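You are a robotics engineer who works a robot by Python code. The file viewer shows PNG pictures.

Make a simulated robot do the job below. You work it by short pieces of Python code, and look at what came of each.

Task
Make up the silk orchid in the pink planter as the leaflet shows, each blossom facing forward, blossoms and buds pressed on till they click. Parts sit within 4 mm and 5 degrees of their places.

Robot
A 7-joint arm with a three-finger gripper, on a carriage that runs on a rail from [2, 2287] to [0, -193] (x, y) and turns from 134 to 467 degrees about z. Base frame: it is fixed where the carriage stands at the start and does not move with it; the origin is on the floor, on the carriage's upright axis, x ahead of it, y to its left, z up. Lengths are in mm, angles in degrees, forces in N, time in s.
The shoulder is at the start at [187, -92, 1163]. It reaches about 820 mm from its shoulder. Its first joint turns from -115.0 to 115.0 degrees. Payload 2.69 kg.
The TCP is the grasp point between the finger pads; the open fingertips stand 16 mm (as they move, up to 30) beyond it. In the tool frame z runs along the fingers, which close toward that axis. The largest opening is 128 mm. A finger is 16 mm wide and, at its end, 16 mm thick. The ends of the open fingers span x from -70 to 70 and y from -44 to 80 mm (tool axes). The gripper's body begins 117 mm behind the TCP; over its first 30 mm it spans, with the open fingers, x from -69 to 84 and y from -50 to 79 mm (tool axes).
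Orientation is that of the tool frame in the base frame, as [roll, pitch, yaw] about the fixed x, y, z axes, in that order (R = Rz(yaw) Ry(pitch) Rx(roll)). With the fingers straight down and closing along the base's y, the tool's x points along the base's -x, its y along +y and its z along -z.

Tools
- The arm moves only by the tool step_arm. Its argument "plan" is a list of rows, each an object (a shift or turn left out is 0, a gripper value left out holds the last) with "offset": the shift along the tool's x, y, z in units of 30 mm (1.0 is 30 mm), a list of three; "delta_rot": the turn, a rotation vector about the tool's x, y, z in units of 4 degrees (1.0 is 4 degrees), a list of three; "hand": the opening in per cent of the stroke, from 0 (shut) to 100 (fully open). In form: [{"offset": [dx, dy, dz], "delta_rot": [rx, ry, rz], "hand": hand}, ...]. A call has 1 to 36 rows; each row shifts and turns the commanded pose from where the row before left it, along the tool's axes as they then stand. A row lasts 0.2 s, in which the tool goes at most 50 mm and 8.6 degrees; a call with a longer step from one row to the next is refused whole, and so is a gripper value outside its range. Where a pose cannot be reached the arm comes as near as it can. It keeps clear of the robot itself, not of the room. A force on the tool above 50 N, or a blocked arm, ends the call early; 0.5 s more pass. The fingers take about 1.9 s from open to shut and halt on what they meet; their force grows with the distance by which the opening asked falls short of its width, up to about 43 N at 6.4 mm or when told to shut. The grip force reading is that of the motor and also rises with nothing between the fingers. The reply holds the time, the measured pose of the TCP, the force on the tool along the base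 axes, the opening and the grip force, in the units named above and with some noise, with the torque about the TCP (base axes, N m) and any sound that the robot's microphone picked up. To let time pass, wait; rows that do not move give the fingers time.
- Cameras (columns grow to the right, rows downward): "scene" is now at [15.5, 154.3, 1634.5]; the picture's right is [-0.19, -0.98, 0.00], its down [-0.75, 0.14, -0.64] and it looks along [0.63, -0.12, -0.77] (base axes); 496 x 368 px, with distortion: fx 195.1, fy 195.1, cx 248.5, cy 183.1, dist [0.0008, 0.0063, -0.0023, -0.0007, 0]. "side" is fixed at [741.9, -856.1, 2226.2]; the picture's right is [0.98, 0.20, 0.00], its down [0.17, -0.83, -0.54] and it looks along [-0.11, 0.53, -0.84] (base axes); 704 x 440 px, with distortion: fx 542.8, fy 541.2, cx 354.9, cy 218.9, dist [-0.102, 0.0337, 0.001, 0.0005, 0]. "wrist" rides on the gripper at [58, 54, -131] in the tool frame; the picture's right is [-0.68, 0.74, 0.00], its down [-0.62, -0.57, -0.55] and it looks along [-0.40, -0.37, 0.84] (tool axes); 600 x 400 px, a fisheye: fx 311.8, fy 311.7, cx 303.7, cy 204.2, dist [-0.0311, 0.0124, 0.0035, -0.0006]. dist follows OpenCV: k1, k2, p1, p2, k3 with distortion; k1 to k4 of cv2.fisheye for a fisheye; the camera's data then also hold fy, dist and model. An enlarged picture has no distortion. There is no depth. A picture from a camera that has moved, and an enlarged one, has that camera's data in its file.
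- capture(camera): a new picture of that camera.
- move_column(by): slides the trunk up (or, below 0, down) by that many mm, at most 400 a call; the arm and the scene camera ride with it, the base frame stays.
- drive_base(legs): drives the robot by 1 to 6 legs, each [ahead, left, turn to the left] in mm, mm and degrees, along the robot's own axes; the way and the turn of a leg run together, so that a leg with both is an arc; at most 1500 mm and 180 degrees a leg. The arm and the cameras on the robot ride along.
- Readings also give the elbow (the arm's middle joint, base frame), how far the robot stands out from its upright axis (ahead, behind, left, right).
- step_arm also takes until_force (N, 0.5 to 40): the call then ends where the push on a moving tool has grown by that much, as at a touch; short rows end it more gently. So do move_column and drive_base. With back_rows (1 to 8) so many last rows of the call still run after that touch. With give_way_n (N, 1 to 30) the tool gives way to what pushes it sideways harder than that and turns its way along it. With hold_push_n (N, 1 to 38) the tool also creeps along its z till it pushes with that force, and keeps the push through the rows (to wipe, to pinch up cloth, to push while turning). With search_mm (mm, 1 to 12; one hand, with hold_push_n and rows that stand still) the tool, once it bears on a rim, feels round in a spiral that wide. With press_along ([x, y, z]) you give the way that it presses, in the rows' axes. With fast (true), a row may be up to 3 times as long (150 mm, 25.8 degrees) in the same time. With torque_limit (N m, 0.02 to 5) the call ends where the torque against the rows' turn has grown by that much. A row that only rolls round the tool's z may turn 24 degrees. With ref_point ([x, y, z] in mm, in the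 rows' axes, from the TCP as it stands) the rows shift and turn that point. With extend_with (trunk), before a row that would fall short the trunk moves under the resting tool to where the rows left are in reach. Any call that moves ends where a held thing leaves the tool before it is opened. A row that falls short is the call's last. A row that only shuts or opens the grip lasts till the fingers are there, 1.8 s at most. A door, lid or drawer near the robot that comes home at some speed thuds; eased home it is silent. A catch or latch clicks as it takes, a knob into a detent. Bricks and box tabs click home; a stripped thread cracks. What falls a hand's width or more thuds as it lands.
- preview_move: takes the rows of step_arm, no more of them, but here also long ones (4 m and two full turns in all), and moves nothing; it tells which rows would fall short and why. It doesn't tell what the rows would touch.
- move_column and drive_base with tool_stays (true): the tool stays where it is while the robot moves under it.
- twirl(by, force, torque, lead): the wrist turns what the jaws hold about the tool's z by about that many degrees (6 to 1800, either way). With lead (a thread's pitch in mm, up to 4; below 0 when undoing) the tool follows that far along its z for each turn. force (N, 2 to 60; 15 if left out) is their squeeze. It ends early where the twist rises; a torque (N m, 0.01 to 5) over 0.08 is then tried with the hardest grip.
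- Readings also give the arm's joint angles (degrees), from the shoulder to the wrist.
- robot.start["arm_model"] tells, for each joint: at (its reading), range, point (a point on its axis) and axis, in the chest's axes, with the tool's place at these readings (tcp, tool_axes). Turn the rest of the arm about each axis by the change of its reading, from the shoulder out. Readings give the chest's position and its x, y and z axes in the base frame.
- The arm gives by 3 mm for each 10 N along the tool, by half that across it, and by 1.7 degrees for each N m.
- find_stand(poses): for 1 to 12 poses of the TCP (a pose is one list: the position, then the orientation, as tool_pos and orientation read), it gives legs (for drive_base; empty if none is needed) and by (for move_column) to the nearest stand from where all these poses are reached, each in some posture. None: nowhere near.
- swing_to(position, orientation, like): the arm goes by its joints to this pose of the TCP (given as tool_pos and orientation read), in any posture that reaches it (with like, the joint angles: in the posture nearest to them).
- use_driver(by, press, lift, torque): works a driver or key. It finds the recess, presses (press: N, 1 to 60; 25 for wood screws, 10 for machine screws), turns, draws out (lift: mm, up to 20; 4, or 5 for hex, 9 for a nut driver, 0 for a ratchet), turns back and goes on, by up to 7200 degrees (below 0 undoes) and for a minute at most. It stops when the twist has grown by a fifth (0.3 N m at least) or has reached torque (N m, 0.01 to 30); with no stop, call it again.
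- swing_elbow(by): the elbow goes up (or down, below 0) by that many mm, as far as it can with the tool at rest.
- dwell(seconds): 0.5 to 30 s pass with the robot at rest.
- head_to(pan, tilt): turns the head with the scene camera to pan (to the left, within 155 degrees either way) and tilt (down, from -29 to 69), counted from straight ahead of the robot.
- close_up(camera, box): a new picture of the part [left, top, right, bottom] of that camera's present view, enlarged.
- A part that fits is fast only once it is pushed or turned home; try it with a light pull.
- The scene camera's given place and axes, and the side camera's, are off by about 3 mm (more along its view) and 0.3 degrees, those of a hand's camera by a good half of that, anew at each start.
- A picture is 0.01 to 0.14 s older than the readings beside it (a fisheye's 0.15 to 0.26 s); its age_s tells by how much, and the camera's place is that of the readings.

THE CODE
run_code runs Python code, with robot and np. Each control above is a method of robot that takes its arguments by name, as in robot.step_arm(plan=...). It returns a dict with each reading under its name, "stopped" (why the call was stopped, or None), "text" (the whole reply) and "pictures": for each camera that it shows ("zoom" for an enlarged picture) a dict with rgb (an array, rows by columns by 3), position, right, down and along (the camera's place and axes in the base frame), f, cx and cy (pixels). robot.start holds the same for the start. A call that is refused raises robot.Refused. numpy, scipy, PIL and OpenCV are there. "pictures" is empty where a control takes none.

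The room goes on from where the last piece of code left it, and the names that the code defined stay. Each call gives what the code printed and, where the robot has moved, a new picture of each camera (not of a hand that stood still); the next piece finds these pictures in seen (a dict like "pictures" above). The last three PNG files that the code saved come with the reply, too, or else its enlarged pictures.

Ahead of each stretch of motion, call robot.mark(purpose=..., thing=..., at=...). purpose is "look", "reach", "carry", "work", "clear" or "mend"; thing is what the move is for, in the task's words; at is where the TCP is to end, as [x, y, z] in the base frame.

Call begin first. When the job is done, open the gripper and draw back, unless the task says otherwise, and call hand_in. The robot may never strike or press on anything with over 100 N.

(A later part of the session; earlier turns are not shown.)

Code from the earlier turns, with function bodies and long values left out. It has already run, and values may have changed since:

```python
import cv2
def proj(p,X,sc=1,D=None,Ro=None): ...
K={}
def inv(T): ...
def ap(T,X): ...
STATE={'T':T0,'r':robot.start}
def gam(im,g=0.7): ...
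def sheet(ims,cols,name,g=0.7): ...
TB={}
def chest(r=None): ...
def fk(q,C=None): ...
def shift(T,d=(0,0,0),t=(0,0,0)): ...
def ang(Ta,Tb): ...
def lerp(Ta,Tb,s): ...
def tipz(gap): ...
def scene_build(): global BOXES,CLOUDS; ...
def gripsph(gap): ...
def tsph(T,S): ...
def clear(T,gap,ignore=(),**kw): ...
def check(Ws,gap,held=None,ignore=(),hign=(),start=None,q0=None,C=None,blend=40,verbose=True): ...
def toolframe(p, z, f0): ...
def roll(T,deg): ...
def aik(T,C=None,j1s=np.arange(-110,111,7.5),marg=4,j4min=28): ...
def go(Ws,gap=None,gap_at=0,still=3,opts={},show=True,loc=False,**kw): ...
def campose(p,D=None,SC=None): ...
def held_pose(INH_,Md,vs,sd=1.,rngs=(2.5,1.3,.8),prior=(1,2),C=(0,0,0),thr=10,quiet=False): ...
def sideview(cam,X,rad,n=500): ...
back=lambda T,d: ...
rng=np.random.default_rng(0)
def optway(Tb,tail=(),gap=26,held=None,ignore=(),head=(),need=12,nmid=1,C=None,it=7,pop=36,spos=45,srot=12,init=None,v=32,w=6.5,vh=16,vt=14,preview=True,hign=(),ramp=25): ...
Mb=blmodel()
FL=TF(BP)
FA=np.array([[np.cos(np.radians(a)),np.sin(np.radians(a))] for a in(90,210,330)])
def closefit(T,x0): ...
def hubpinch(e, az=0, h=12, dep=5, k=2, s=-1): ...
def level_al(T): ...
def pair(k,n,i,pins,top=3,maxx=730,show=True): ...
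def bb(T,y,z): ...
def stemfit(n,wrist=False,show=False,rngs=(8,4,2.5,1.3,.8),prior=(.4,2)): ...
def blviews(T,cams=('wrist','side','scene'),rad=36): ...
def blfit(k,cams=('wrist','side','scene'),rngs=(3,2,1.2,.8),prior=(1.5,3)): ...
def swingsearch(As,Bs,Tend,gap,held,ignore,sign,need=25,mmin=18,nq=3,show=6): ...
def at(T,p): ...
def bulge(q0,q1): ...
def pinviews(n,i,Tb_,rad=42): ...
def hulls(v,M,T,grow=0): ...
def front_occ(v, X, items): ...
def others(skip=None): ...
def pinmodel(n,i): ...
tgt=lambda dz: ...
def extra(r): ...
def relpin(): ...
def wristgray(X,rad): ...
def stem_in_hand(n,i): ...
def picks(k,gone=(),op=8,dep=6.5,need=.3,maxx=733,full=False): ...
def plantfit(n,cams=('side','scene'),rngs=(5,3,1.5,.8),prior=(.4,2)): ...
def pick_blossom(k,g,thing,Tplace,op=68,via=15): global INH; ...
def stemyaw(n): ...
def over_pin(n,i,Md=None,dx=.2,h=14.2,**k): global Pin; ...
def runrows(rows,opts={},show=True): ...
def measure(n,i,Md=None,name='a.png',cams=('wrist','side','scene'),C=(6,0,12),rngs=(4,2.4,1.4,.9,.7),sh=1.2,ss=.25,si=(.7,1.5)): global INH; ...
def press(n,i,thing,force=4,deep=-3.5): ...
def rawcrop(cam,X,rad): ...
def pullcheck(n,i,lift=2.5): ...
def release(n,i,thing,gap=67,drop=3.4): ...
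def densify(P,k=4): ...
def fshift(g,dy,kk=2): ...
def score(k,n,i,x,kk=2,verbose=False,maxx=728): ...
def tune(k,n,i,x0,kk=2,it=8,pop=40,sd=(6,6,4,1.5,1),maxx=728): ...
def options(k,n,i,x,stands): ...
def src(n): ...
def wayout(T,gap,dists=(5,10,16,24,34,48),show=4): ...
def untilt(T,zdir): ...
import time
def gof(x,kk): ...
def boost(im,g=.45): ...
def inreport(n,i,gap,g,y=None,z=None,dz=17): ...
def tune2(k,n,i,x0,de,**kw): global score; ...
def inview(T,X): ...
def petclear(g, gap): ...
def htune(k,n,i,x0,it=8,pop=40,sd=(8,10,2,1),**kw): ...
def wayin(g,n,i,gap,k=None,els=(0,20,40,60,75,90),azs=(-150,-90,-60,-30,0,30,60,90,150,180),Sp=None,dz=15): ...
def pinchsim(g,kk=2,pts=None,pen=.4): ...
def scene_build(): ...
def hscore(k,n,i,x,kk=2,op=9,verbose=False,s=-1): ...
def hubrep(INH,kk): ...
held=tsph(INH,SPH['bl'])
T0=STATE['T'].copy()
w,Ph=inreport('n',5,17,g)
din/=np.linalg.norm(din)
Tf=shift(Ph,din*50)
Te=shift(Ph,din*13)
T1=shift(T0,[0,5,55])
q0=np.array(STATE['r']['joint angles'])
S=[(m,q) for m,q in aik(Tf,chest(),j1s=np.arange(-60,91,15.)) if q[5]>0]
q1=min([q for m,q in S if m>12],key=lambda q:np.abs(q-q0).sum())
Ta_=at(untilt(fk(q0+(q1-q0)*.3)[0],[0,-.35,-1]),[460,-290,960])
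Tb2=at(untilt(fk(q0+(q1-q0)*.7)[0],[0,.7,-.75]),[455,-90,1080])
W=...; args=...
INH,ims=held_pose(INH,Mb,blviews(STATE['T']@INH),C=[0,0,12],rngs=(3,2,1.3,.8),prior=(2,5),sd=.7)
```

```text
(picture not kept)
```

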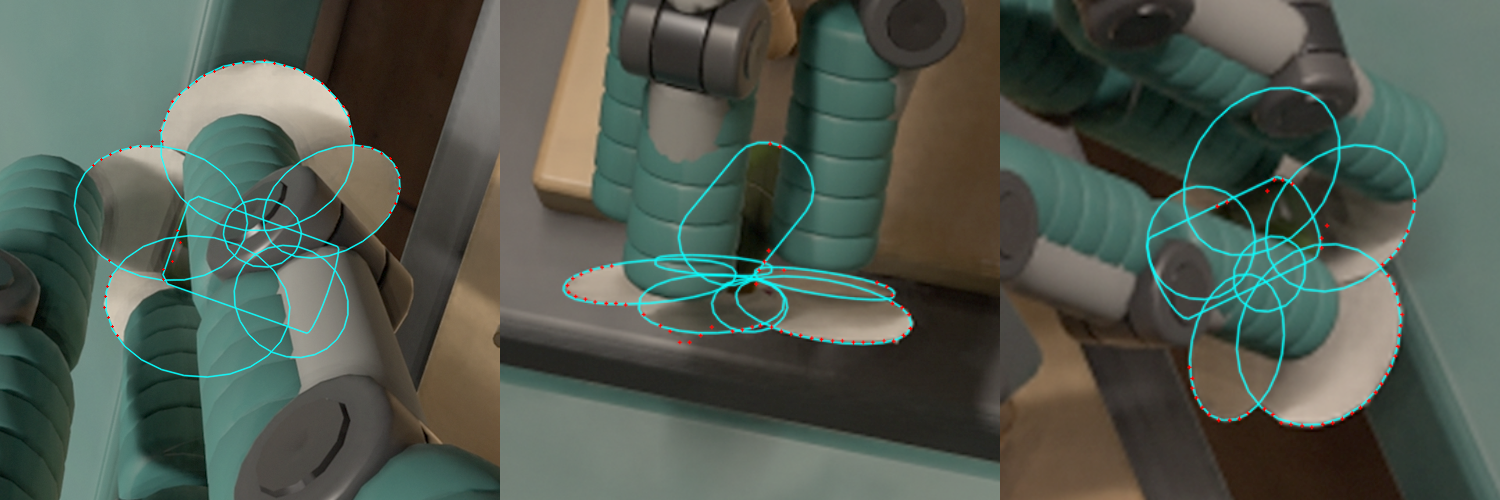

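```python
args['v']=[18,28,28,24,12]
go(W,loc=True,**args)
Pin=measure('n',5);hubrep(INH,1)
```

```text
t 531.9 pos [470.7, -174.9, 1015.7] F [0.0, 0.0, 0.5] M [0.01, -0.01, 0.0] gap 16.8 gf 25.8 q [-9, 26, 44, 72, -43, 142, -21] 
t 536.4 pos [497.5, 28.5, 1138.7] F [-0.03, -0.13, 0.28] M [0.02, -0.02, -0.02] gap 16.8 gf 26.0 q [-49, 84, 36, 121, 26, 132, 2] 
   seen: shift [-0.77  2.48  0.05] [-0.26  0.01  0.17] sd [1.03 1.08 0.86] n 177 / 205 lr:114 lr1:8 lr2:13 lr3:18 lr4:24
   pose [ 496.16   30.11 1139.25] err [-0.52  2.74  0.09] [-0.31  0.01  0.19]
   hand [-0.24 -0.65  0.13  0.16  0.07  0.26] in hand [0.66 0.27 0.13 0.39 0.15 0.15]
n foot-hole [ -0.06  -1.06 -36.17] rot err [-1.55 -0.79  1.49]
   pin alone [0.32 0.42 0.34] [30, 13, 13]
   hub - pin [ 1.88 12.36 25.18] rot [0.6 0.3 0.5]
   (depth, height on hub, axis distance) per finger [(np.float64(2.6), np.float64(16.1), np.float64(14.1)), (np.float64(2.7), np.float64(15.9), np.float64(14.3))] e -8.8 az -5.6
at 536 s; pictures: scene, wrist, side, z.png, a.png
```

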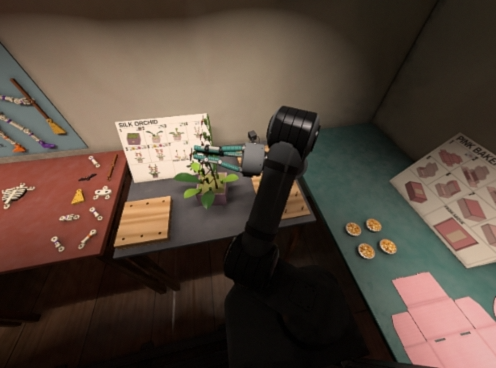

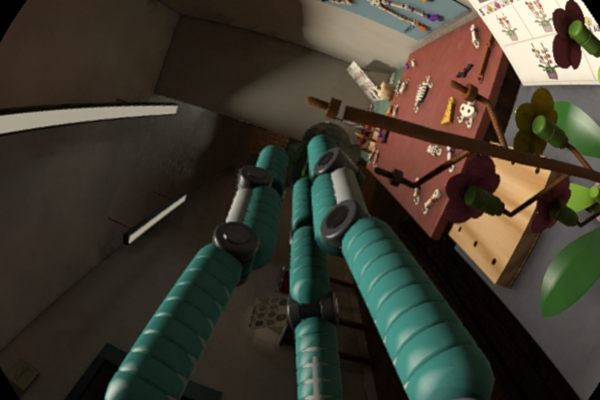

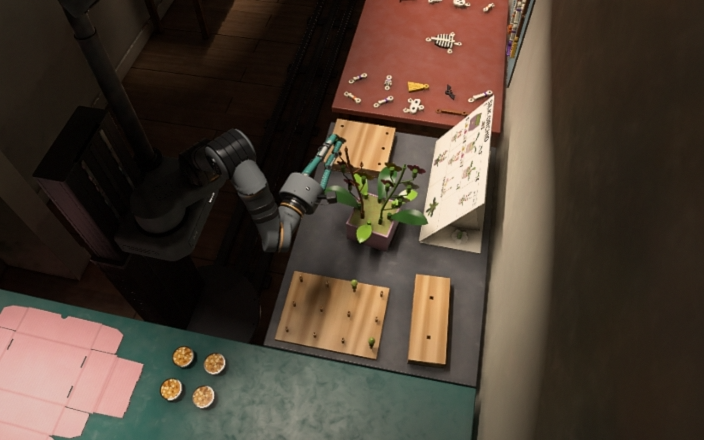

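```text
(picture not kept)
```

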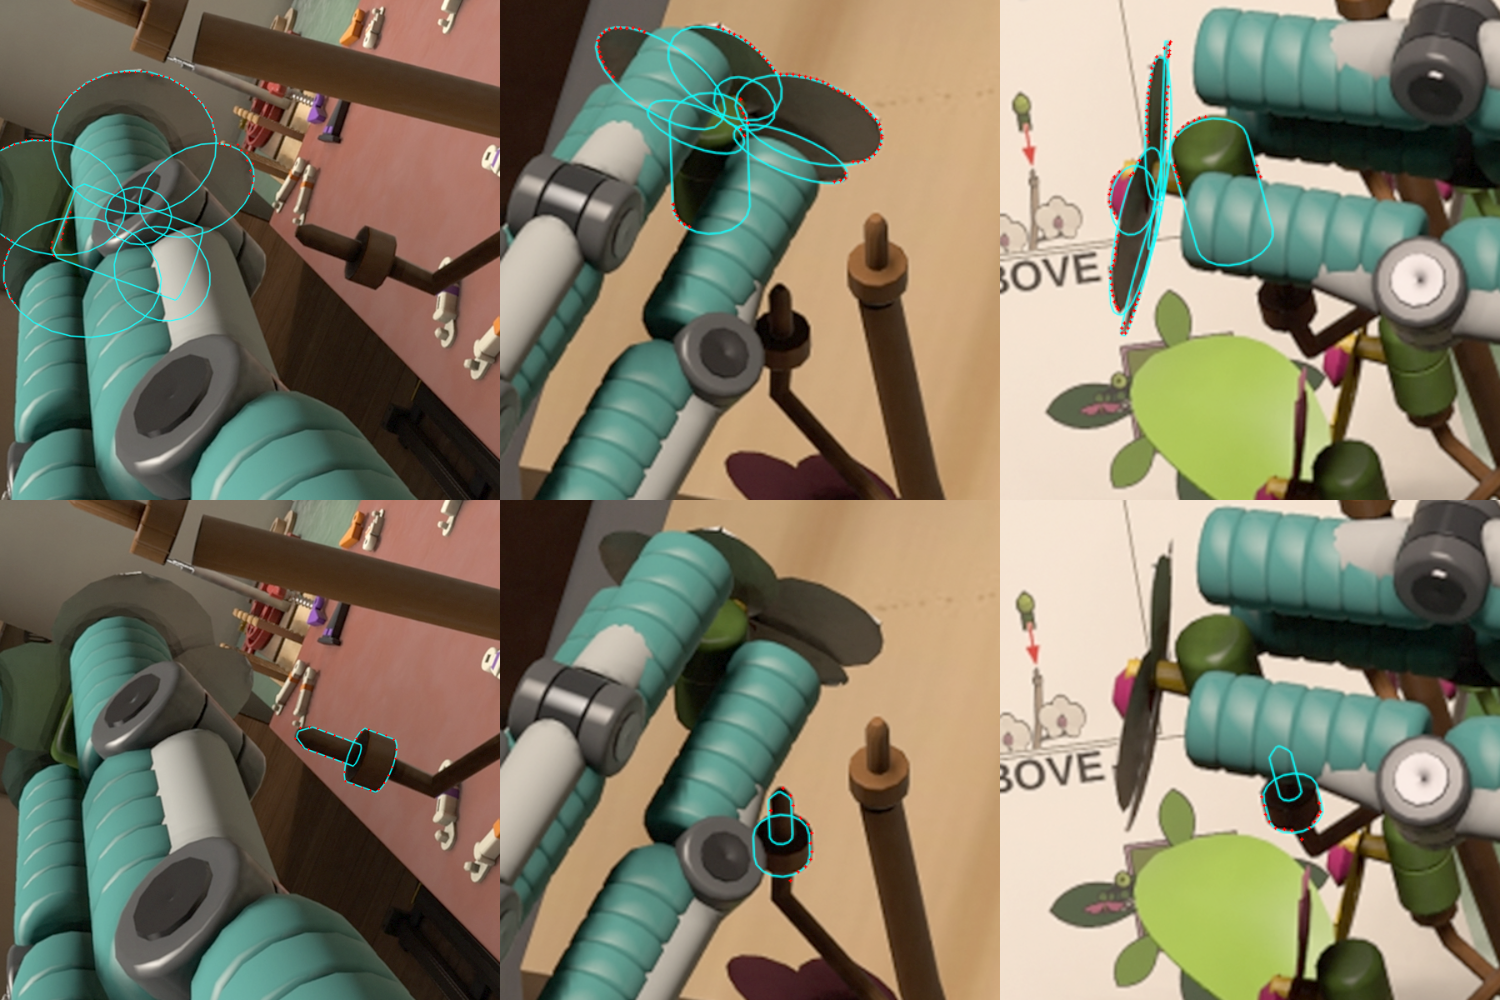

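```python
print([('%.1f %s'%clear(lerp(STATE['T'],tgt(15.7),u),17)[:2]) for u in (0,.3,.6,1)],[('%.1f %s'%clear(tgt(z),17)[:2]) for z in (14,10,5,0)])
over_pin('n',5);hubrep(INH,1)
```

```text
['14.2 stem_n', '10.8 stem_n', '7.6 stem_n', '3.2 stem_n'] ['3.5 stem_n', '4.0 stem_n', '4.7 stem_n', '5.3 stem_n']
   hand [ 0.36 -0.19 -0.12 -0.    0.06  0.12] in hand [-0.01 -0.06  0.04 -0.15 -0.23 -0.16]
n foot-hole [ -0.06  -1.11 -36.09] rot err [-1.63 -0.74  2.12]
   pin alone [0.46 0.5  0.39] [10, 0, 15]
   hub - pin [ 0.39  0.15 14.46] rot [-0.1 -0.4  0.5]
   pin now - before [ 0.04 -0.35  0.15]
   (depth, height on hub, axis distance) per finger [(np.float64(2.7), np.float64(16.1), np.float64(14.1)), (np.float64(2.7), np.float64(15.9), np.float64(14.3))] e -8.6 az -5.5
at 538 s; pictures: scene, wrist, side, z.png, a.png
```

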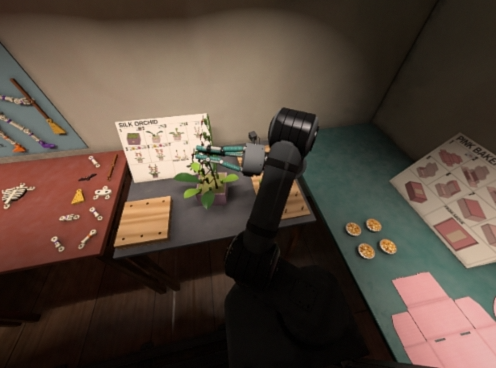

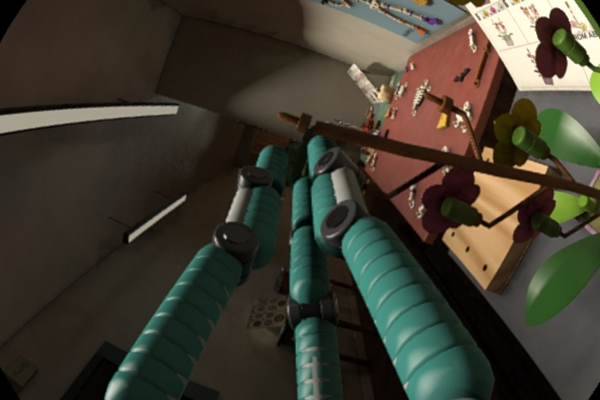

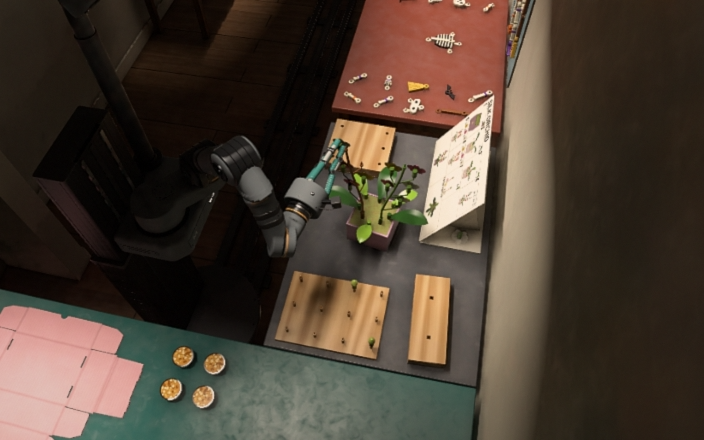

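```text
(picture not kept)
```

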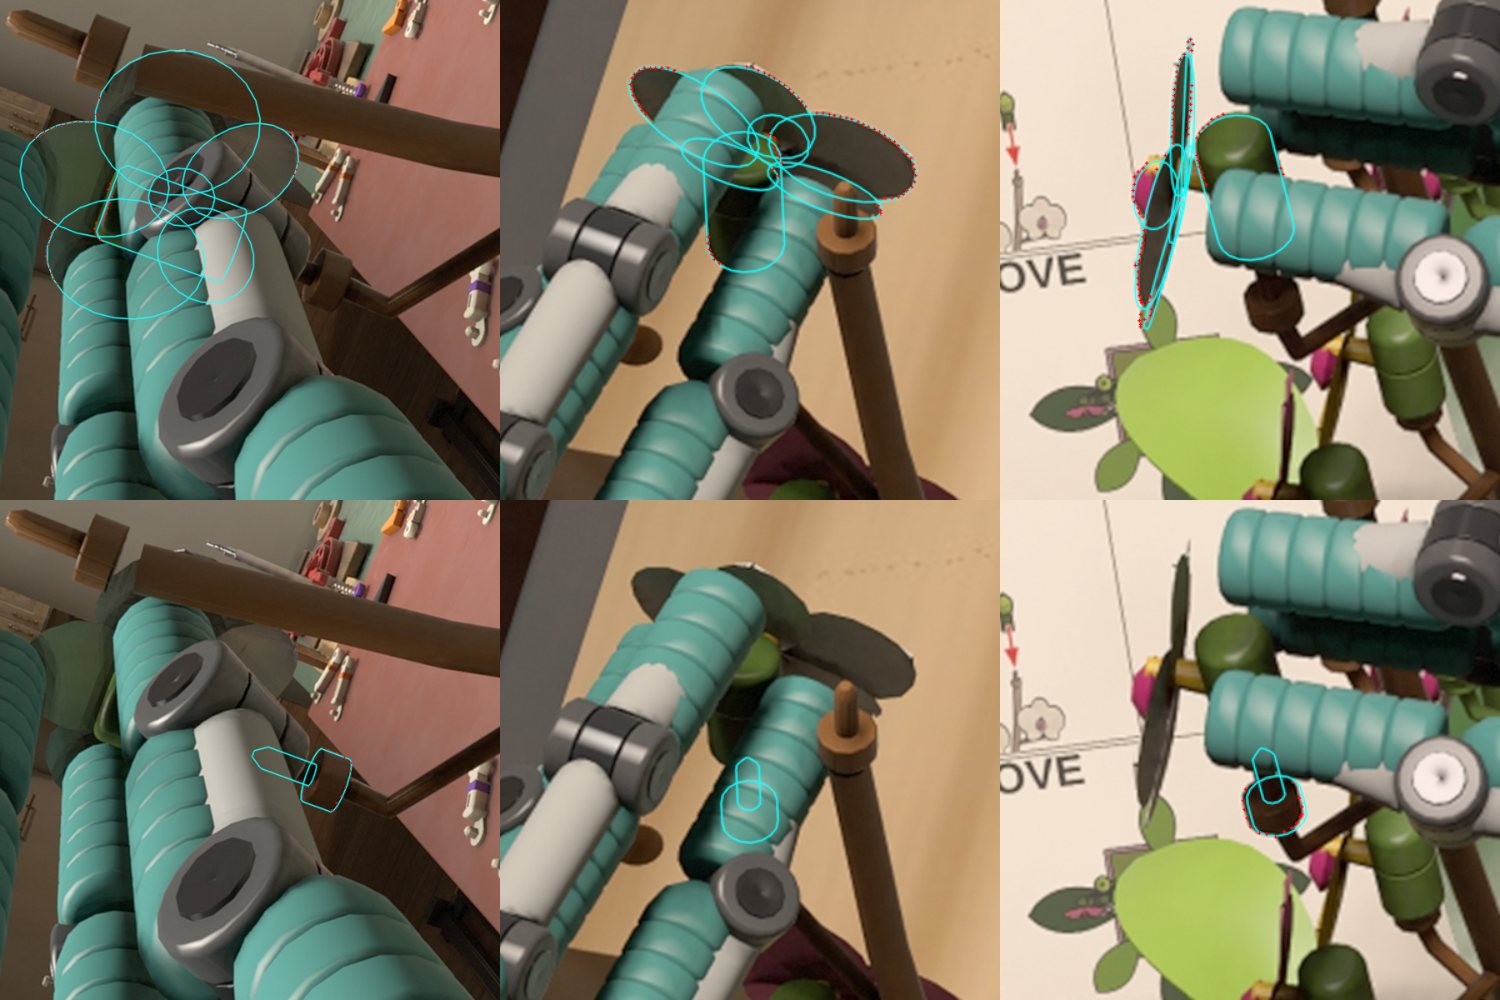

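```python
ok=press('n',5,'white blossom')
if ok: pullcheck('n',5)
```

```text
t 542.1 pos [508.8, 23.9, 1113.0] F [-0.6, 0.3, 1.5] M [0.11, 0.09, 0.03] gap 16.8 gf 26.0 q [-48, 81, 42, 118, 26, 131, 0] {'heard': 'snap'}
STOPPED stopped in row 15: the force on the tool changed by as much as was ask
   hub - pin [ 0.05 -0.06 -0.32] rot [-0.  -0.1 -0.1]
   heard ['snap']
t 543.8 pos [509.4, 25.2, 1113.6] F [-0.18, -0.28, -1.53] M [-0.03, 0.1, -0.05] gap 16.8 gf 25.8 q [-48, 81, 42, 118, 26, 130, 0] 
   pull ['mean force: [-0.18, -0.28, -1.53]']
at 544 s; pictures: scene, wrist, side, z.png, a.png
```

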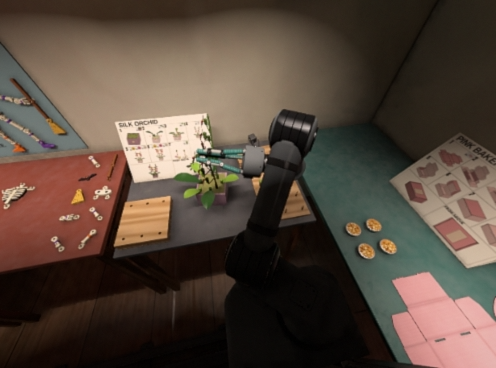

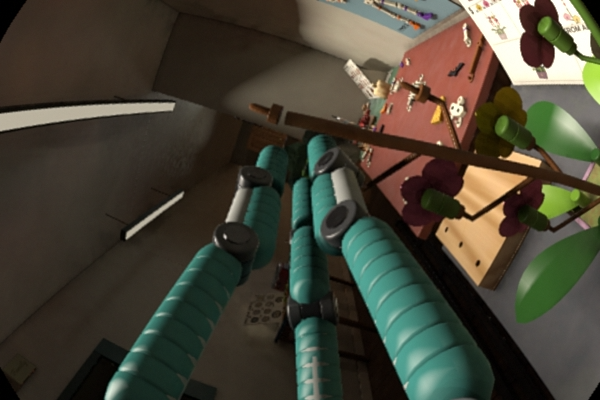

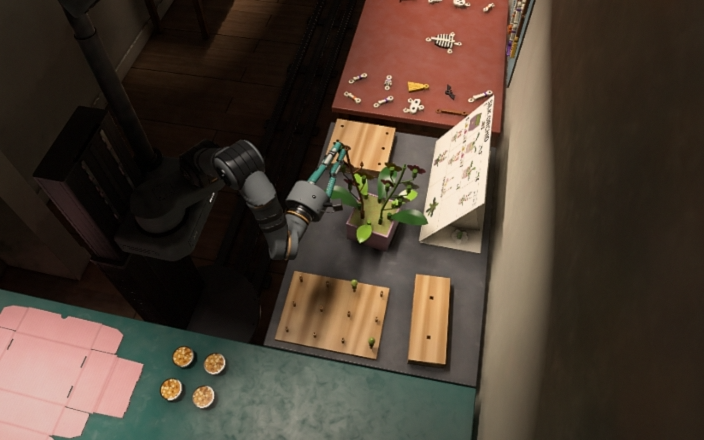

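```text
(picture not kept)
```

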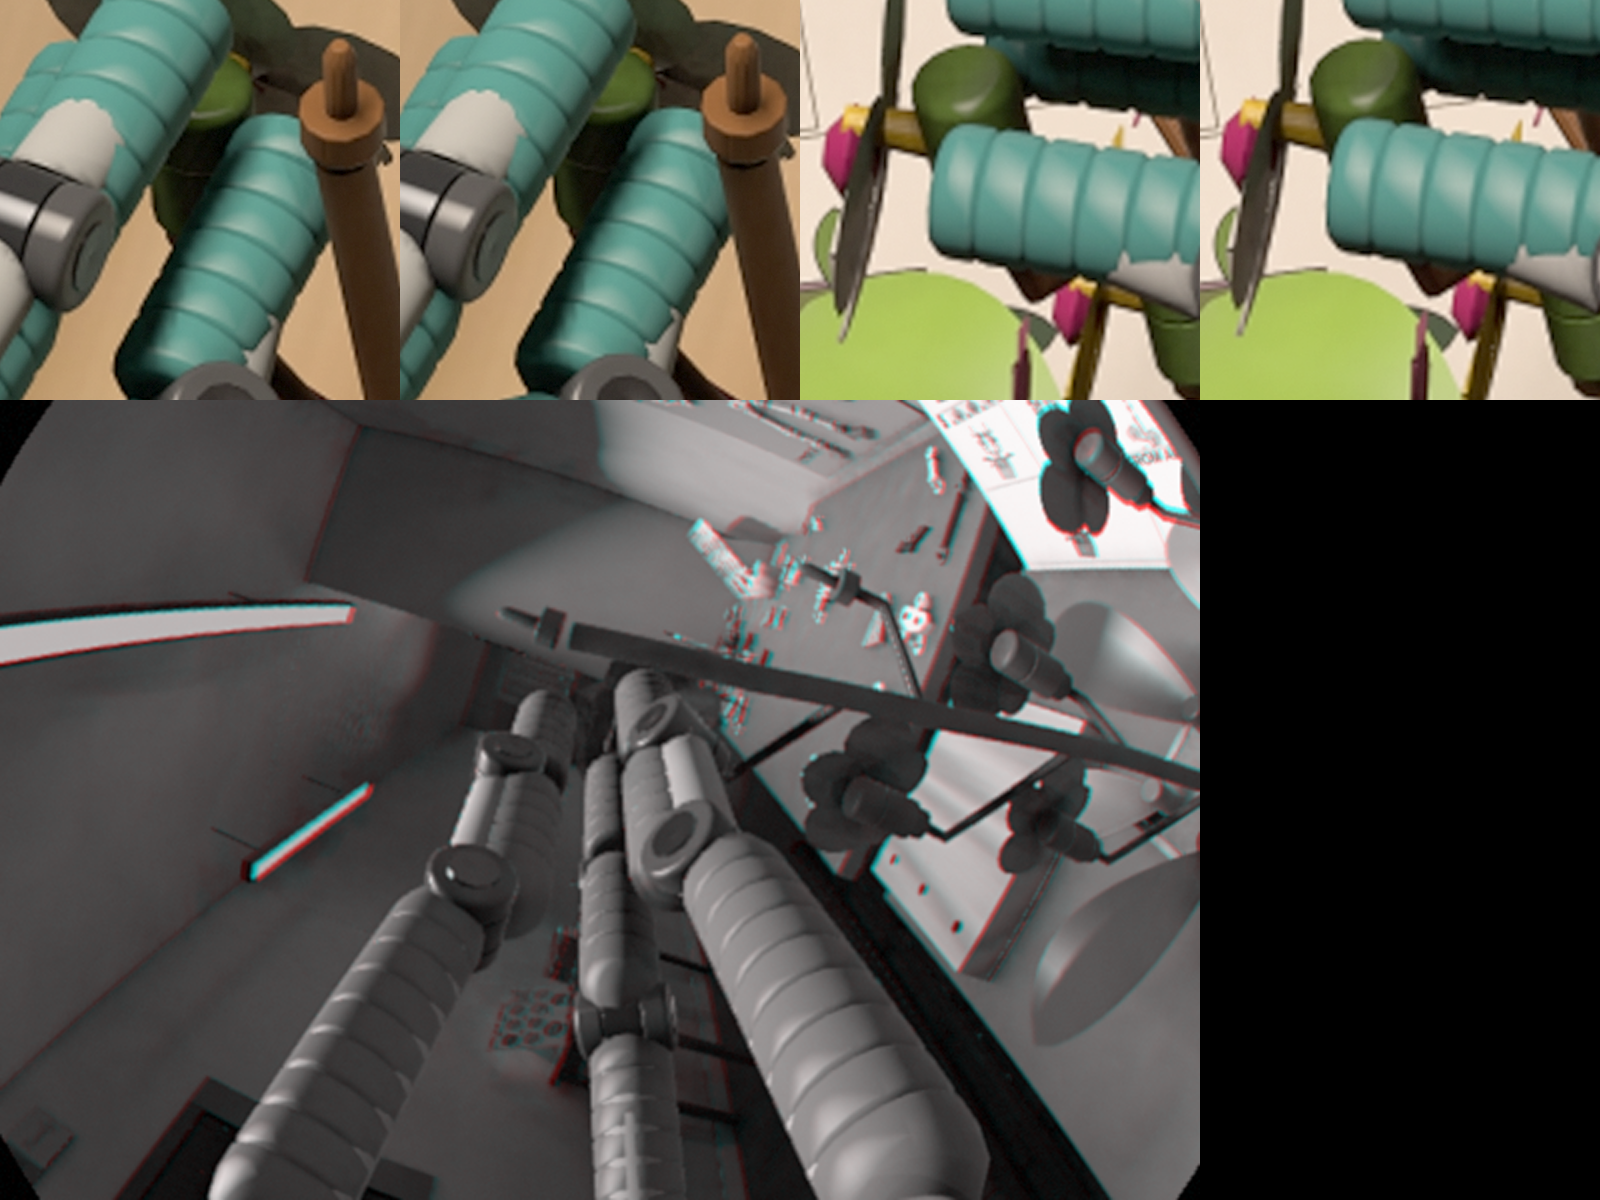

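```python
release('n',5,'white blossom',gap=23,drop=2.8)
print(clear(STATE['T'],23,detail=True))
dout=wayout(STATE['T'],23,dists=(3,6,10,16,24,34,48))
```

```text
t 545.5 pos [510.6, 23.5, 1113.0] F [-0.7, 0.5, 1.2] M [0.03, 0.09, 0.02] gap 16.8 gf 26.6 q [-47, 81, 42, 118, 26, 130, 0] 
STOPPED stopped in row 4: the force on the tool changed by as much as was aske
t 546.2 pos [510.6, 23.5, 1113.0] F [-0.12, -0.1, 0.12] M [0.02, 0.02, -0.03] gap 23.5 gf 0.1 q [-47, 81, 42, 118, 26, 130, 0] 
{'stem_n': 2.6, 'n5': 1.0}
    2.5 [-0.35 -0.87 -0.35] [ 2.8  3.2  4.2  5.2  8.7 16.  27.8]
    2.4 [-0.22 -0.74 -0.64] [ 2.7  3.4  3.7  4.6  6.1 11.  20.1]
    2.3 [-0.39 -0.77  0.5 ] [ 2.6  2.9  3.5  4.   6.3 12.4 22.8]
    2.2 [-0.46 -0.89 -0.  ] [ 2.5  2.8  4.3  6.1 10.4 18.3 31. ]
at 546 s; pictures: scene, wrist, side, z.png
```

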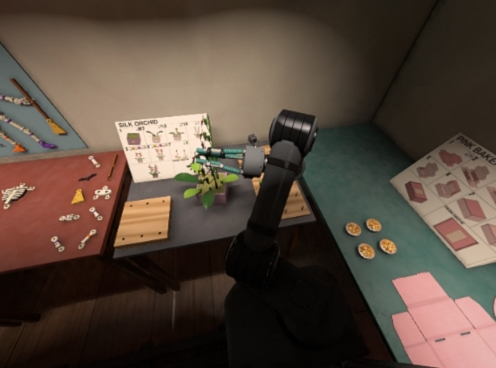

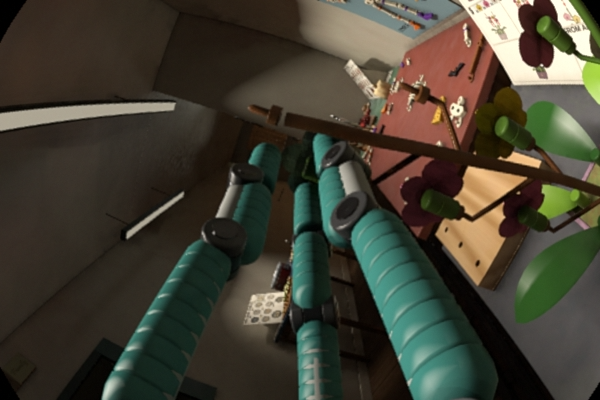

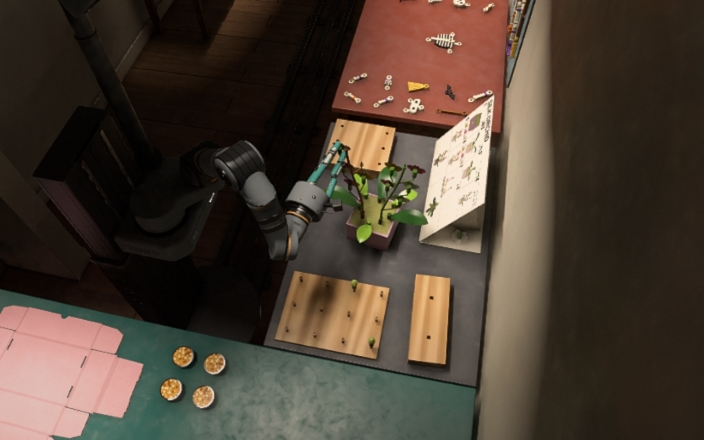

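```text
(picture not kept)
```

```python
def boxedges(k):
    Ti,h=BOXES[k];T=inv(Ti);E=[]
    for a in range(3):
        b,c=[i for i in range(3) if i!=a]
        for sb in (-1,1):
            for sc in (-1,1):
                p=np.zeros((40,3));p[:,a]=np.linspace(-h[a],h[a],40);p[:,b]=sb*h[b];p[:,c]=sc*h[c];E.append(ap(T,p))
    return np.concatenate(E)
def overlay(v,keys,clouds=()):
    im=gam(v['rgb']).copy();R,o=campose(v)
    for k,col in zip(keys,[(255,0,0),(0,255,255),(255,255,0),(0,0,255),(255,0,255)]):
        X=boxedges(k);X=X[(X-o)@R[:,2]>20]
        for u in proj(v,X):
            if np.abs(u).max()<5000: cv2.circle(im,(int(round(u[0])),int(round(u[1]))),1,col,-1)
    for k in clouds:
        for u in proj(v,CLOUDS[k][0][:,:3]): cv2.circle(im,(int(round(u[0])),int(round(u[1]))),1,(255,128,0),-1)
    return im
v1=sideview('side',np.array([850,-20,860.]),190,950);v2=sideview('scene',np.array([850,-20,860.]),190,950)
ks=['leaflet','tentfloor','tentprop','sr','tentprop2']
sheet([overlay(v1,ks,['A']),overlay(v2,ks,['A'])],2,'a.png')
print({k:K[k].round(1) for k in K if k.startswith('leaflet')},CLOUDS['A'][0][:,:3].max(0),CLOUDS['A'][0][:,:3].min(0))
print(robot.start['arm_model'])
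```

```text
{'leaflet_br': array([766.8,  14.7, 766.2]), 'leaflet_tr': array([ 918.1,   12.8, 1025.4]), 'leaflet_tl': array([ 921.7,  432.8, 1025.7]), 'leaflet_bl': array([770.9, 433.7, 765.9])} [782.41  44.76 898.39] [664.52 -10.37 818.3 ]
{'at': [36.02, 26.89, -9.14, 119.37, -23.75, 82.67, -86.65], 'range': [[-112.0, 112.0], [-135.0, 135.0], [-18.0, 155.0], [2.0, 147.0], [-164.0, 164.0], [-164.0, 164.0], [-172.0, 172.0]], 'point': [[60.0, 0.0, -100.0], [187.0, -92.3, -20.0], [187.0, -92.3, 0.0], [182.0, -82.6, 289.1], [219.4, -155.7, 296.3], [287.1, -288.1, 241.5], [287.1, -288.1, 171.5]], 'axis': [[0.0, 0.0, -1.0], [0.0, 0.0, -1.0], [0.8903, 0.4554, 0.0], [0.8903, 0.4554, 0.0], [0.4273, -0.8353, -0.3459], [0.8644, 0.0506, -0.5002], [0.0, 0.0, -1.0]], 'slides': [False, False, False, False, False, False, False], 'tcp': [287.1, -288.1, -38.5], 'tool_axes': [[-1.0, 0.0, 0.0], [0.0, 1.0, 0.0], [0.0, 0.0, -1.0]]}
at 546 s; pictures: a.png
```

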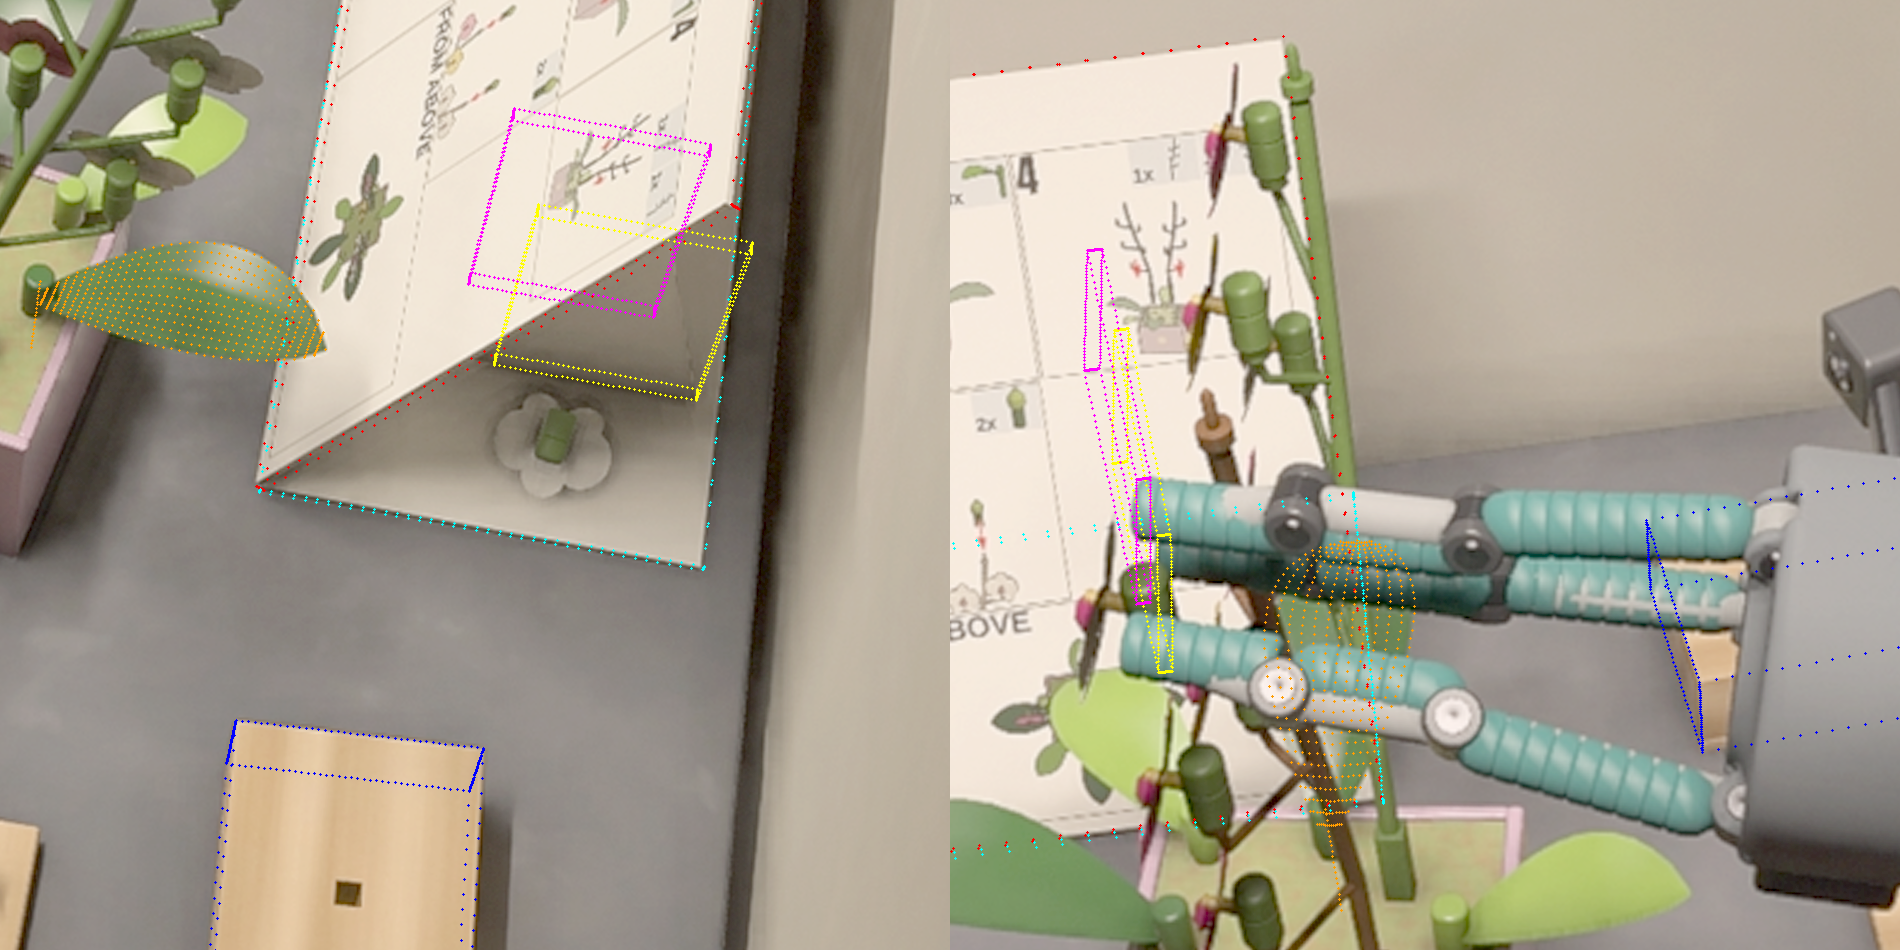

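```python
scene_build()
def w4grasp(azw,el,rho,h,dep,kk,T=None,off=0,gap0=17.4):
    # tool pointing at azimuth azw and el below level; pinch line tilted by rho (near finger low); third finger above
    T=TB['W4'] if T is None else T
    d=np.array([np.cos(np.radians(el))*np.cos(np.radians(azw)),np.cos(np.radians(el))*np.sin(np.radians(azw)),-np.sin(np.radians(el))])
    p0=np.array([np.sin(np.radians(azw)),-np.cos(np.radians(azw)),0]);u0=np.cross(p0,d);p=p0*np.cos(np.radians(rho))+u0*np.sin(np.radians(rho));u=np.cross(p,d)
    r=gap0/2+8;c=ap(T,[0,0,h])+p*off
    return roll(toolframe(c+u*r/2-d*(tipz(gap0)-dep),d,-u),120*kk)
G_=w4grasp(56,28,0,7,3.3,1);print(G_.round(2),[ap(G_,np.r_[FA[j][:2]*16.7,26]).round(1) for j in range(3)])
G2=TB['W4']@hubpinch(35,24,7,3.3,1,-1)[0];print(G2.round(2),[ap(G2,np.r_[FA[j][:2]*16.7,26]).round(1) for j in range(3)])
for el in (16,20,24,28,32):
    for rho in (0,12,24):
        azw=next(a for a in np.arange(66,40,-.5) if ap(w4grasp(a,el,rho,7,3.5,1),[0,0,-280])[0]<735.5);o=[]
        for kk in (0,1,2):
            G_=w4grasp(azw,el,rho,7,3.5,kk);o.append('%.0f %s'%min(clear(back(G_,s),30,('W4','tentfloor','table'))[:2] for s in (0,15,30)))
        S_=tsph(G_,gripsph(17.4));g_=inv(TB['W4'])@G_
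        print(el,rho,azw,o,'floor %.1f'%((S_[:,2]-S_[:,3]).min()-765),'petal %.1f'%(petclear(g_,17.4)+1),ap(G_,[0,0,-280]).round())
```

```text
[[ -0.64  -0.59   0.49 878.75]
 [ -0.06   0.68   0.73  42.31]
 [ -0.76   0.44  -0.47 800.87]
 [  0.     0.     0.     1.  ]] [array([881.8,  72.7, 796. ]), array([905.8,  56.5, 796. ]), array([887.2,  54.8, 773.9])]
[[  0.29   0.82   0.49 875.22]
 [  0.32  -0.57   0.76  43.11]
 [  0.9   -0.06  -0.43 799.19]
 [  0.     0.     0.     1.  ]] [array([901.8,  53.3, 787.1]), array([877. ,  62.9, 775.5]), array([885.4,  72.2, 801.6])]
16 0 58.0 ['-36 sr', '-6 sr', '-26 sr'] floor 0.8 petal -4.9 [ 735. -189.  874.]
16 12 58.0 ['-28 sr', '-5 sr', '-22 sr'] floor 1.0 petal -4.6 [ 733. -188.  874.]
16 24 58.5 ['-14 sr', '-6 sr', '-17 sr'] floor 1.7 petal -4.9 [ 734. -189.  873.]
20 0 57.0 ['-27 sr', '2 leaflet', '-14 sr'] floor 1.1 petal -4.7 [ 734. -180.  894.]
20 12 57.5 ['-16 sr', '1 leaflet', '-12 sr'] floor 1.3 petal -4.9 [ 735. -181.  894.]
20 24 57.5 ['-3 sr', '2 leaflet', '-7 sr'] floor 2.0 petal -4.6 [ 734. -180.  893.]
24 0 56.0 ['-17 sr', '-3 leaflet', '-3 leaflet'] floor 1.4 petal -4.8 [ 735. -171.  913.]
24 12 56.0 ['-5 sr', '-4 leaflet', '-4 leaflet'] floor 1.7 petal -4.8 [ 734. -170.  913.]
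24 24 56.5 ['-2 leaflet', '-2 leaflet', '-2 leaflet'] floor 2.3 petal -4.2 [ 734. -170.  913.]
28 0 54.5 ['-7 leaflet', '-7 leaflet', '-7 leaflet'] floor 1.9 petal -4.5 [ 735. -159.  932.]
28 12 55.0 ['-9 leaflet', '-9 leaflet', '-9 leaflet'] floor 2.1 petal -4.2 [ 735. -159.  932.]
28 24 55.0 ['-8 leaflet', '-8 leaflet', '-8 leaflet'] floor 2.7 petal -3.7 [ 734. -158.  932.]
32 0 52.5 ['-9 leaflet', '-9 leaflet', '-9 leaflet'] floor 2.3 petal -4.0 [ 734. -144.  950.]
32 12 53.0 ['-11 leaflet', '-11 leaflet', '-11 leaflet'] floor 2.6 petal -3.7 [ 735. -145.  950.]
32 24 53.5 ['-11 leaflet', '-11 leaflet', '-11 leaflet'] floor 3.2 petal -3.1 [ 735. -145.  950.]
at 546 s; pictures: none, as the robot has not moved
```

```python
def w4grasp(azw,el,rho,h,dep,kk,T=None,off=0,gap0=17.4,up=0):
    T=TB['W4'] if T is None else T
    d=np.array([np.cos(np.radians(el))*np.cos(np.radians(azw)),np.cos(np.radians(el))*np.sin(np.radians(azw)),-np.sin(np.radians(el))])
    p0=np.array([np.sin(np.radians(azw)),-np.cos(np.radians(azw)),0]);u0=np.cross(p0,d);p=p0*np.cos(np.radians(rho))+u0*np.sin(np.radians(rho));u=np.cross(p,d)
    r=gap0/2+8;c=ap(T,[0,0,h])+p*off+u*up
    return roll(toolframe(c+u*r/2-d*(tipz(gap0)-dep),d,u),120*kk)
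G_=w4grasp(56,28,0,7,3.3,1);print([ap(G_,np.r_[FA[j][:2]*16.7,26]).round(1) for j in range(3)])
for el in (16,19,22,25,28):
    for rho in (0,12,24):
        azw=next(a for a in np.arange(66,40,-.5) if ap(w4grasp(a,el,rho,7,3.5,1),[0,0,-280])[0]<735.5);o=[]
        for kk in (0,1,2):
            G_=w4grasp(azw,el,rho,7,3.5,kk);o.append('%.0f %s'%min(clear(back(G_,s),30,('W4','tentfloor','table'))[:2] for s in (0,15,30)))
        S_=tsph(G_,gripsph(17.4));g_=inv(TB['W4'])@G_
        print(el,rho,azw,o,'floor %.1f'%((S_[:,2]-S_[:,3]).min()-765),'petal %.1f'%(petclear(g_,17.4)+1),ap(G_,[0,0,-280]).round())
```

```text
[array([901.4,  50. , 781.3]), array([877.4,  66.2, 781.3]), array([896. ,  67.8, 803.4])]
16 0 58.0 ['-6 sr', '-6 sr', '-10 sr'] floor -26.1 petal 1.2 [ 735. -189.  874.]
16 12 58.0 ['-5 sr', '-10 sr', '-22 sr'] floor -28.2 petal -1.6 [ 733. -188.  874.]
16 24 58.5 ['-6 sr', '-20 sr', '-28 sr'] floor -27.4 petal -4.1 [ 734. -189.  873.]
19 0 57.0 ['-4 A', '4 sr', '-7 sr'] floor -16.8 petal 1.3 [ 733. -182.  889.]
19 12 57.5 ['-1 A', '-8 sr', '-22 sr'] floor -18.9 petal -1.4 [ 734. -183.  889.]
19 24 58.0 ['5 sr', '-17 sr', '-31 sr'] floor -18.0 petal -3.8 [ 735. -183.  888.]
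22 0 56.5 ['-8 A', '10 sr', '-5 sr'] floor -7.4 petal 1.4 [ 735. -176.  904.]
22 12 57.0 ['-10 A', '-2 sr', '-20 sr'] floor -9.5 petal -1.2 [ 735. -176.  903.]
22 24 57.0 ['2 A', '-8 sr', '-29 sr'] floor -8.6 petal -3.6 [ 734. -175.  903.]
25 0 55.5 ['-7 A', '8 leaflet', '-1 sr'] floor 2.0 petal 1.5 [ 734. -167.  918.]
25 12 56.0 ['-19 A', '8 leaflet', '-17 sr'] floor -0.0 petal -1.0 [ 735. -168.  918.]
25 24 56.5 ['-6 A', '2 leaflet', '-23 sr'] floor 0.8 petal -3.3 [ 735. -168.  917.]
28 0 54.5 ['-2 A', '5 leaflet', '5 leaflet'] floor 9.4 petal 1.6 [ 735. -159.  932.]
28 12 55.0 ['-17 A', '4 leaflet', '-10 sr'] floor 6.6 petal -0.8 [ 735. -159.  932.]
28 24 55.0 ['-18 A', '-2 leaflet', '-13 sr'] floor 4.1 petal -3.0 [ 734. -158.  932.]
at 546 s; pictures: none, as the robot has not moved
```

```python
def blpoints(xb=-1.5,xf=1.5):
    a=np.linspace(0,2*np.pi,28,endpoint=False);P=[np.c_[6.46*np.cos(a),6.46*np.sin(a),np.full(28,z)] for z in np.linspace(0,21.7,16)]
    a=np.linspace(0,2*np.pi,40,endpoint=False);D=[np.c_[np.full(40,x),25.2*np.cos(a),25.2*np.sin(a)] for x in (xb,xf)]
    gy,gz=np.meshgrid(np.arange(-24,25,3.),np.arange(-24,25,3.));m=(np.hypot(gy,gz)<24)&(np.abs(gy)>5);D.append(np.c_[np.full(m.sum(),xb),gy[m],gz[m]])
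    u=rng.normal(size=(300,3));u/=np.linalg.norm(u,axis=1,keepdims=True);u=u[u[:,0]>.85][:25];D.append(np.r_[u*3.5,[[3.5,0,0]]]+[3,0,-4.2])
    return np.concatenate(P+[ap(FL,d) for d in D])
BPTS=blpoints()
def simgrip(Tb,G,gap0,muf=1.,mug=.7,rt=4.2,path=None,lift=6,Fg=22,floor=765.,T_=.42,dt=1.5e-4,ret=False):
    # penalty model, mm / N / s; mass is made heavy for stable steps and gravity scaled to a few grams
    m=4e-5*1;I=m*np.array([130.,75,75]);com=np.array([5.,0,11.5]);P=BPTS-com;x=ap(Tb,com);R=Tb[:3,:3].copy();v=np.zeros(3);w=np.zeros(3);N=len(P);anch=np.zeros((4,N,3));k=12.;kt=9.;gap=gap0;Rg=G[:3,:3];out=[]
    u3=np.array([np.r_[FA[j][:2],0] for j in range(3)]);ns=int(T_/dt);fprev=None
    for it in range(ns+int(.2/dt)):
        t=it*dt;o=G[:3,3]+(np.array([0,0,lift*min(1,(t-T_)/.12)]) if t>T_ else 0)
        tips=o+(u3*(gap/2+8)+[0,0,tipz(gap)])@Rg.T;vt=np.zeros((3,3)) if fprev is None else (tips-fprev)/dt;fprev=tips
        r=P@R.T;X=x+r;F=np.array([0,0,-.12]);M=np.zeros(3);fg=0
        for j in range(4):
            if j<3:
                q=(X-tips[j])@Rg;rho=np.sqrt(q[:,0]**2+q[:,1]**2);a=rho-(8-rt);b=q[:,2]+rt;ap_,bp=np.maximum(a,0),np.maximum(b,0);L=np.sqrt(ap_**2+bp**2);dd=L-rt;c=np.where(dd<0)[0]
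                if len(c): n=(np.c_[q[c,:2]/rho[c,None]*ap_[c,None],bp[c]]/(L[c,None]+1e-9))@Rg.T;vo=vt[j];mu=muf
            else:
                dd=X[:,2]-floor;c=np.where(dd<0)[0];n=np.tile([0,0,1.],(len(c),1));vo=0;mu=mug
            A=anch[j,c].copy();anch[j]=0
            if not len(c): continue
            vr=v+np.cross(w,r[c])-vo;vn=(vr*n).sum(1);fn=np.maximum(-dd[c]*k*(1-vn*.004),0);A=A+(vr-vn[:,None]*n)*dt;A-=(A*n).sum(1)[:,None]*n
            ft=-kt*A;l=np.linalg.norm(ft,axis=1)+1e-12;s=np.minimum(1,mu*fn/l);ft*=s[:,None];anch[j,c]=A*s[:,None];f=fn[:,None]*n+ft;F=F+f.sum(0);M=M+np.cross(r[c],f).sum(0)
            if j<3: fg+=-(f.sum(0)@(Rg@u3[j]))
        v+=(F/m-v*60)*dt;wb=R.T@w;wb+=((R.T@M)/I-wb*60)*dt;w=R@wb;x=x+v*dt;R=cv2.Rodrigues(w*dt)[0]@R
        if t>.03: gap=max(gap-np.clip((Fg-fg)*6,-60,60)*dt,8)
        if it==ns: T1_=np.eye(4);T1_[:3,:3]=R;T1_[:3,3]=x-R@com
    T=np.eye(4);T[:3,:3]=R;T[:3,3]=x-R@com;Gl=shift(G,[0,0,lift]);return inv(Gl)@T,gap,inv(G)@T1_
def hubinfo(I_,gp,kk):
    pr={2:(0,2),0:(1,2),1:(0,1)}[kk];o=[];a=I_[:3,3];h=I_[:3,2]
    for j in pr:
        c=np.r_[FA[j][:2]*(gp/2+8),0];z=np.array([0,0,1.]);t=np.linalg.lstsq(np.c_[z,-h],a-c,rcond=None)[0];o+=[tipz(gp)-t[0],t[1]]
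    f=-I_[2,:3];return 'gap %.1f dep/h %.1f %.1f | %.1f %.1f e %.0f az %.0f'%(gp,*o,np.degrees(np.arcsin(f[2])),np.degrees(np.arctan2(-f[1],-f[0])))
t=time.time();G_=w4grasp(55,26.5,6,5,4.5,1);g_=inv(TB['W4'])@G_;print(petclear(g_,29)+1,petclear(g_,17.4)+1,clear(G_,29,detail=True))
I_,gp,I1=simgrip(TB['W4'],G_,29);print(hubinfo(inv(g_),17.4,1));print(hubinfo(I1,gp,1));print(hubinfo(I_,gp,1),time.time()-t)
```

```text
-3.223365515636961 0.19567834450582478 {'table': 7.8, 'leaflet': 8.0, 'tentfloor': 5.3, 'W4': -2.2}
gap 17.4 dep/h 8.0 11.4 | 1.0 -1.4 e 33 az 25
gap 18.3 dep/h 8.3 11.4 | 1.7 -0.2 e 35 az 19
gap 18.3 dep/h 8.2 11.4 | 1.7 -0.1 e 35 az 19 2.9772536754608154
at 546 s; pictures: none, as the robot has not moved
```

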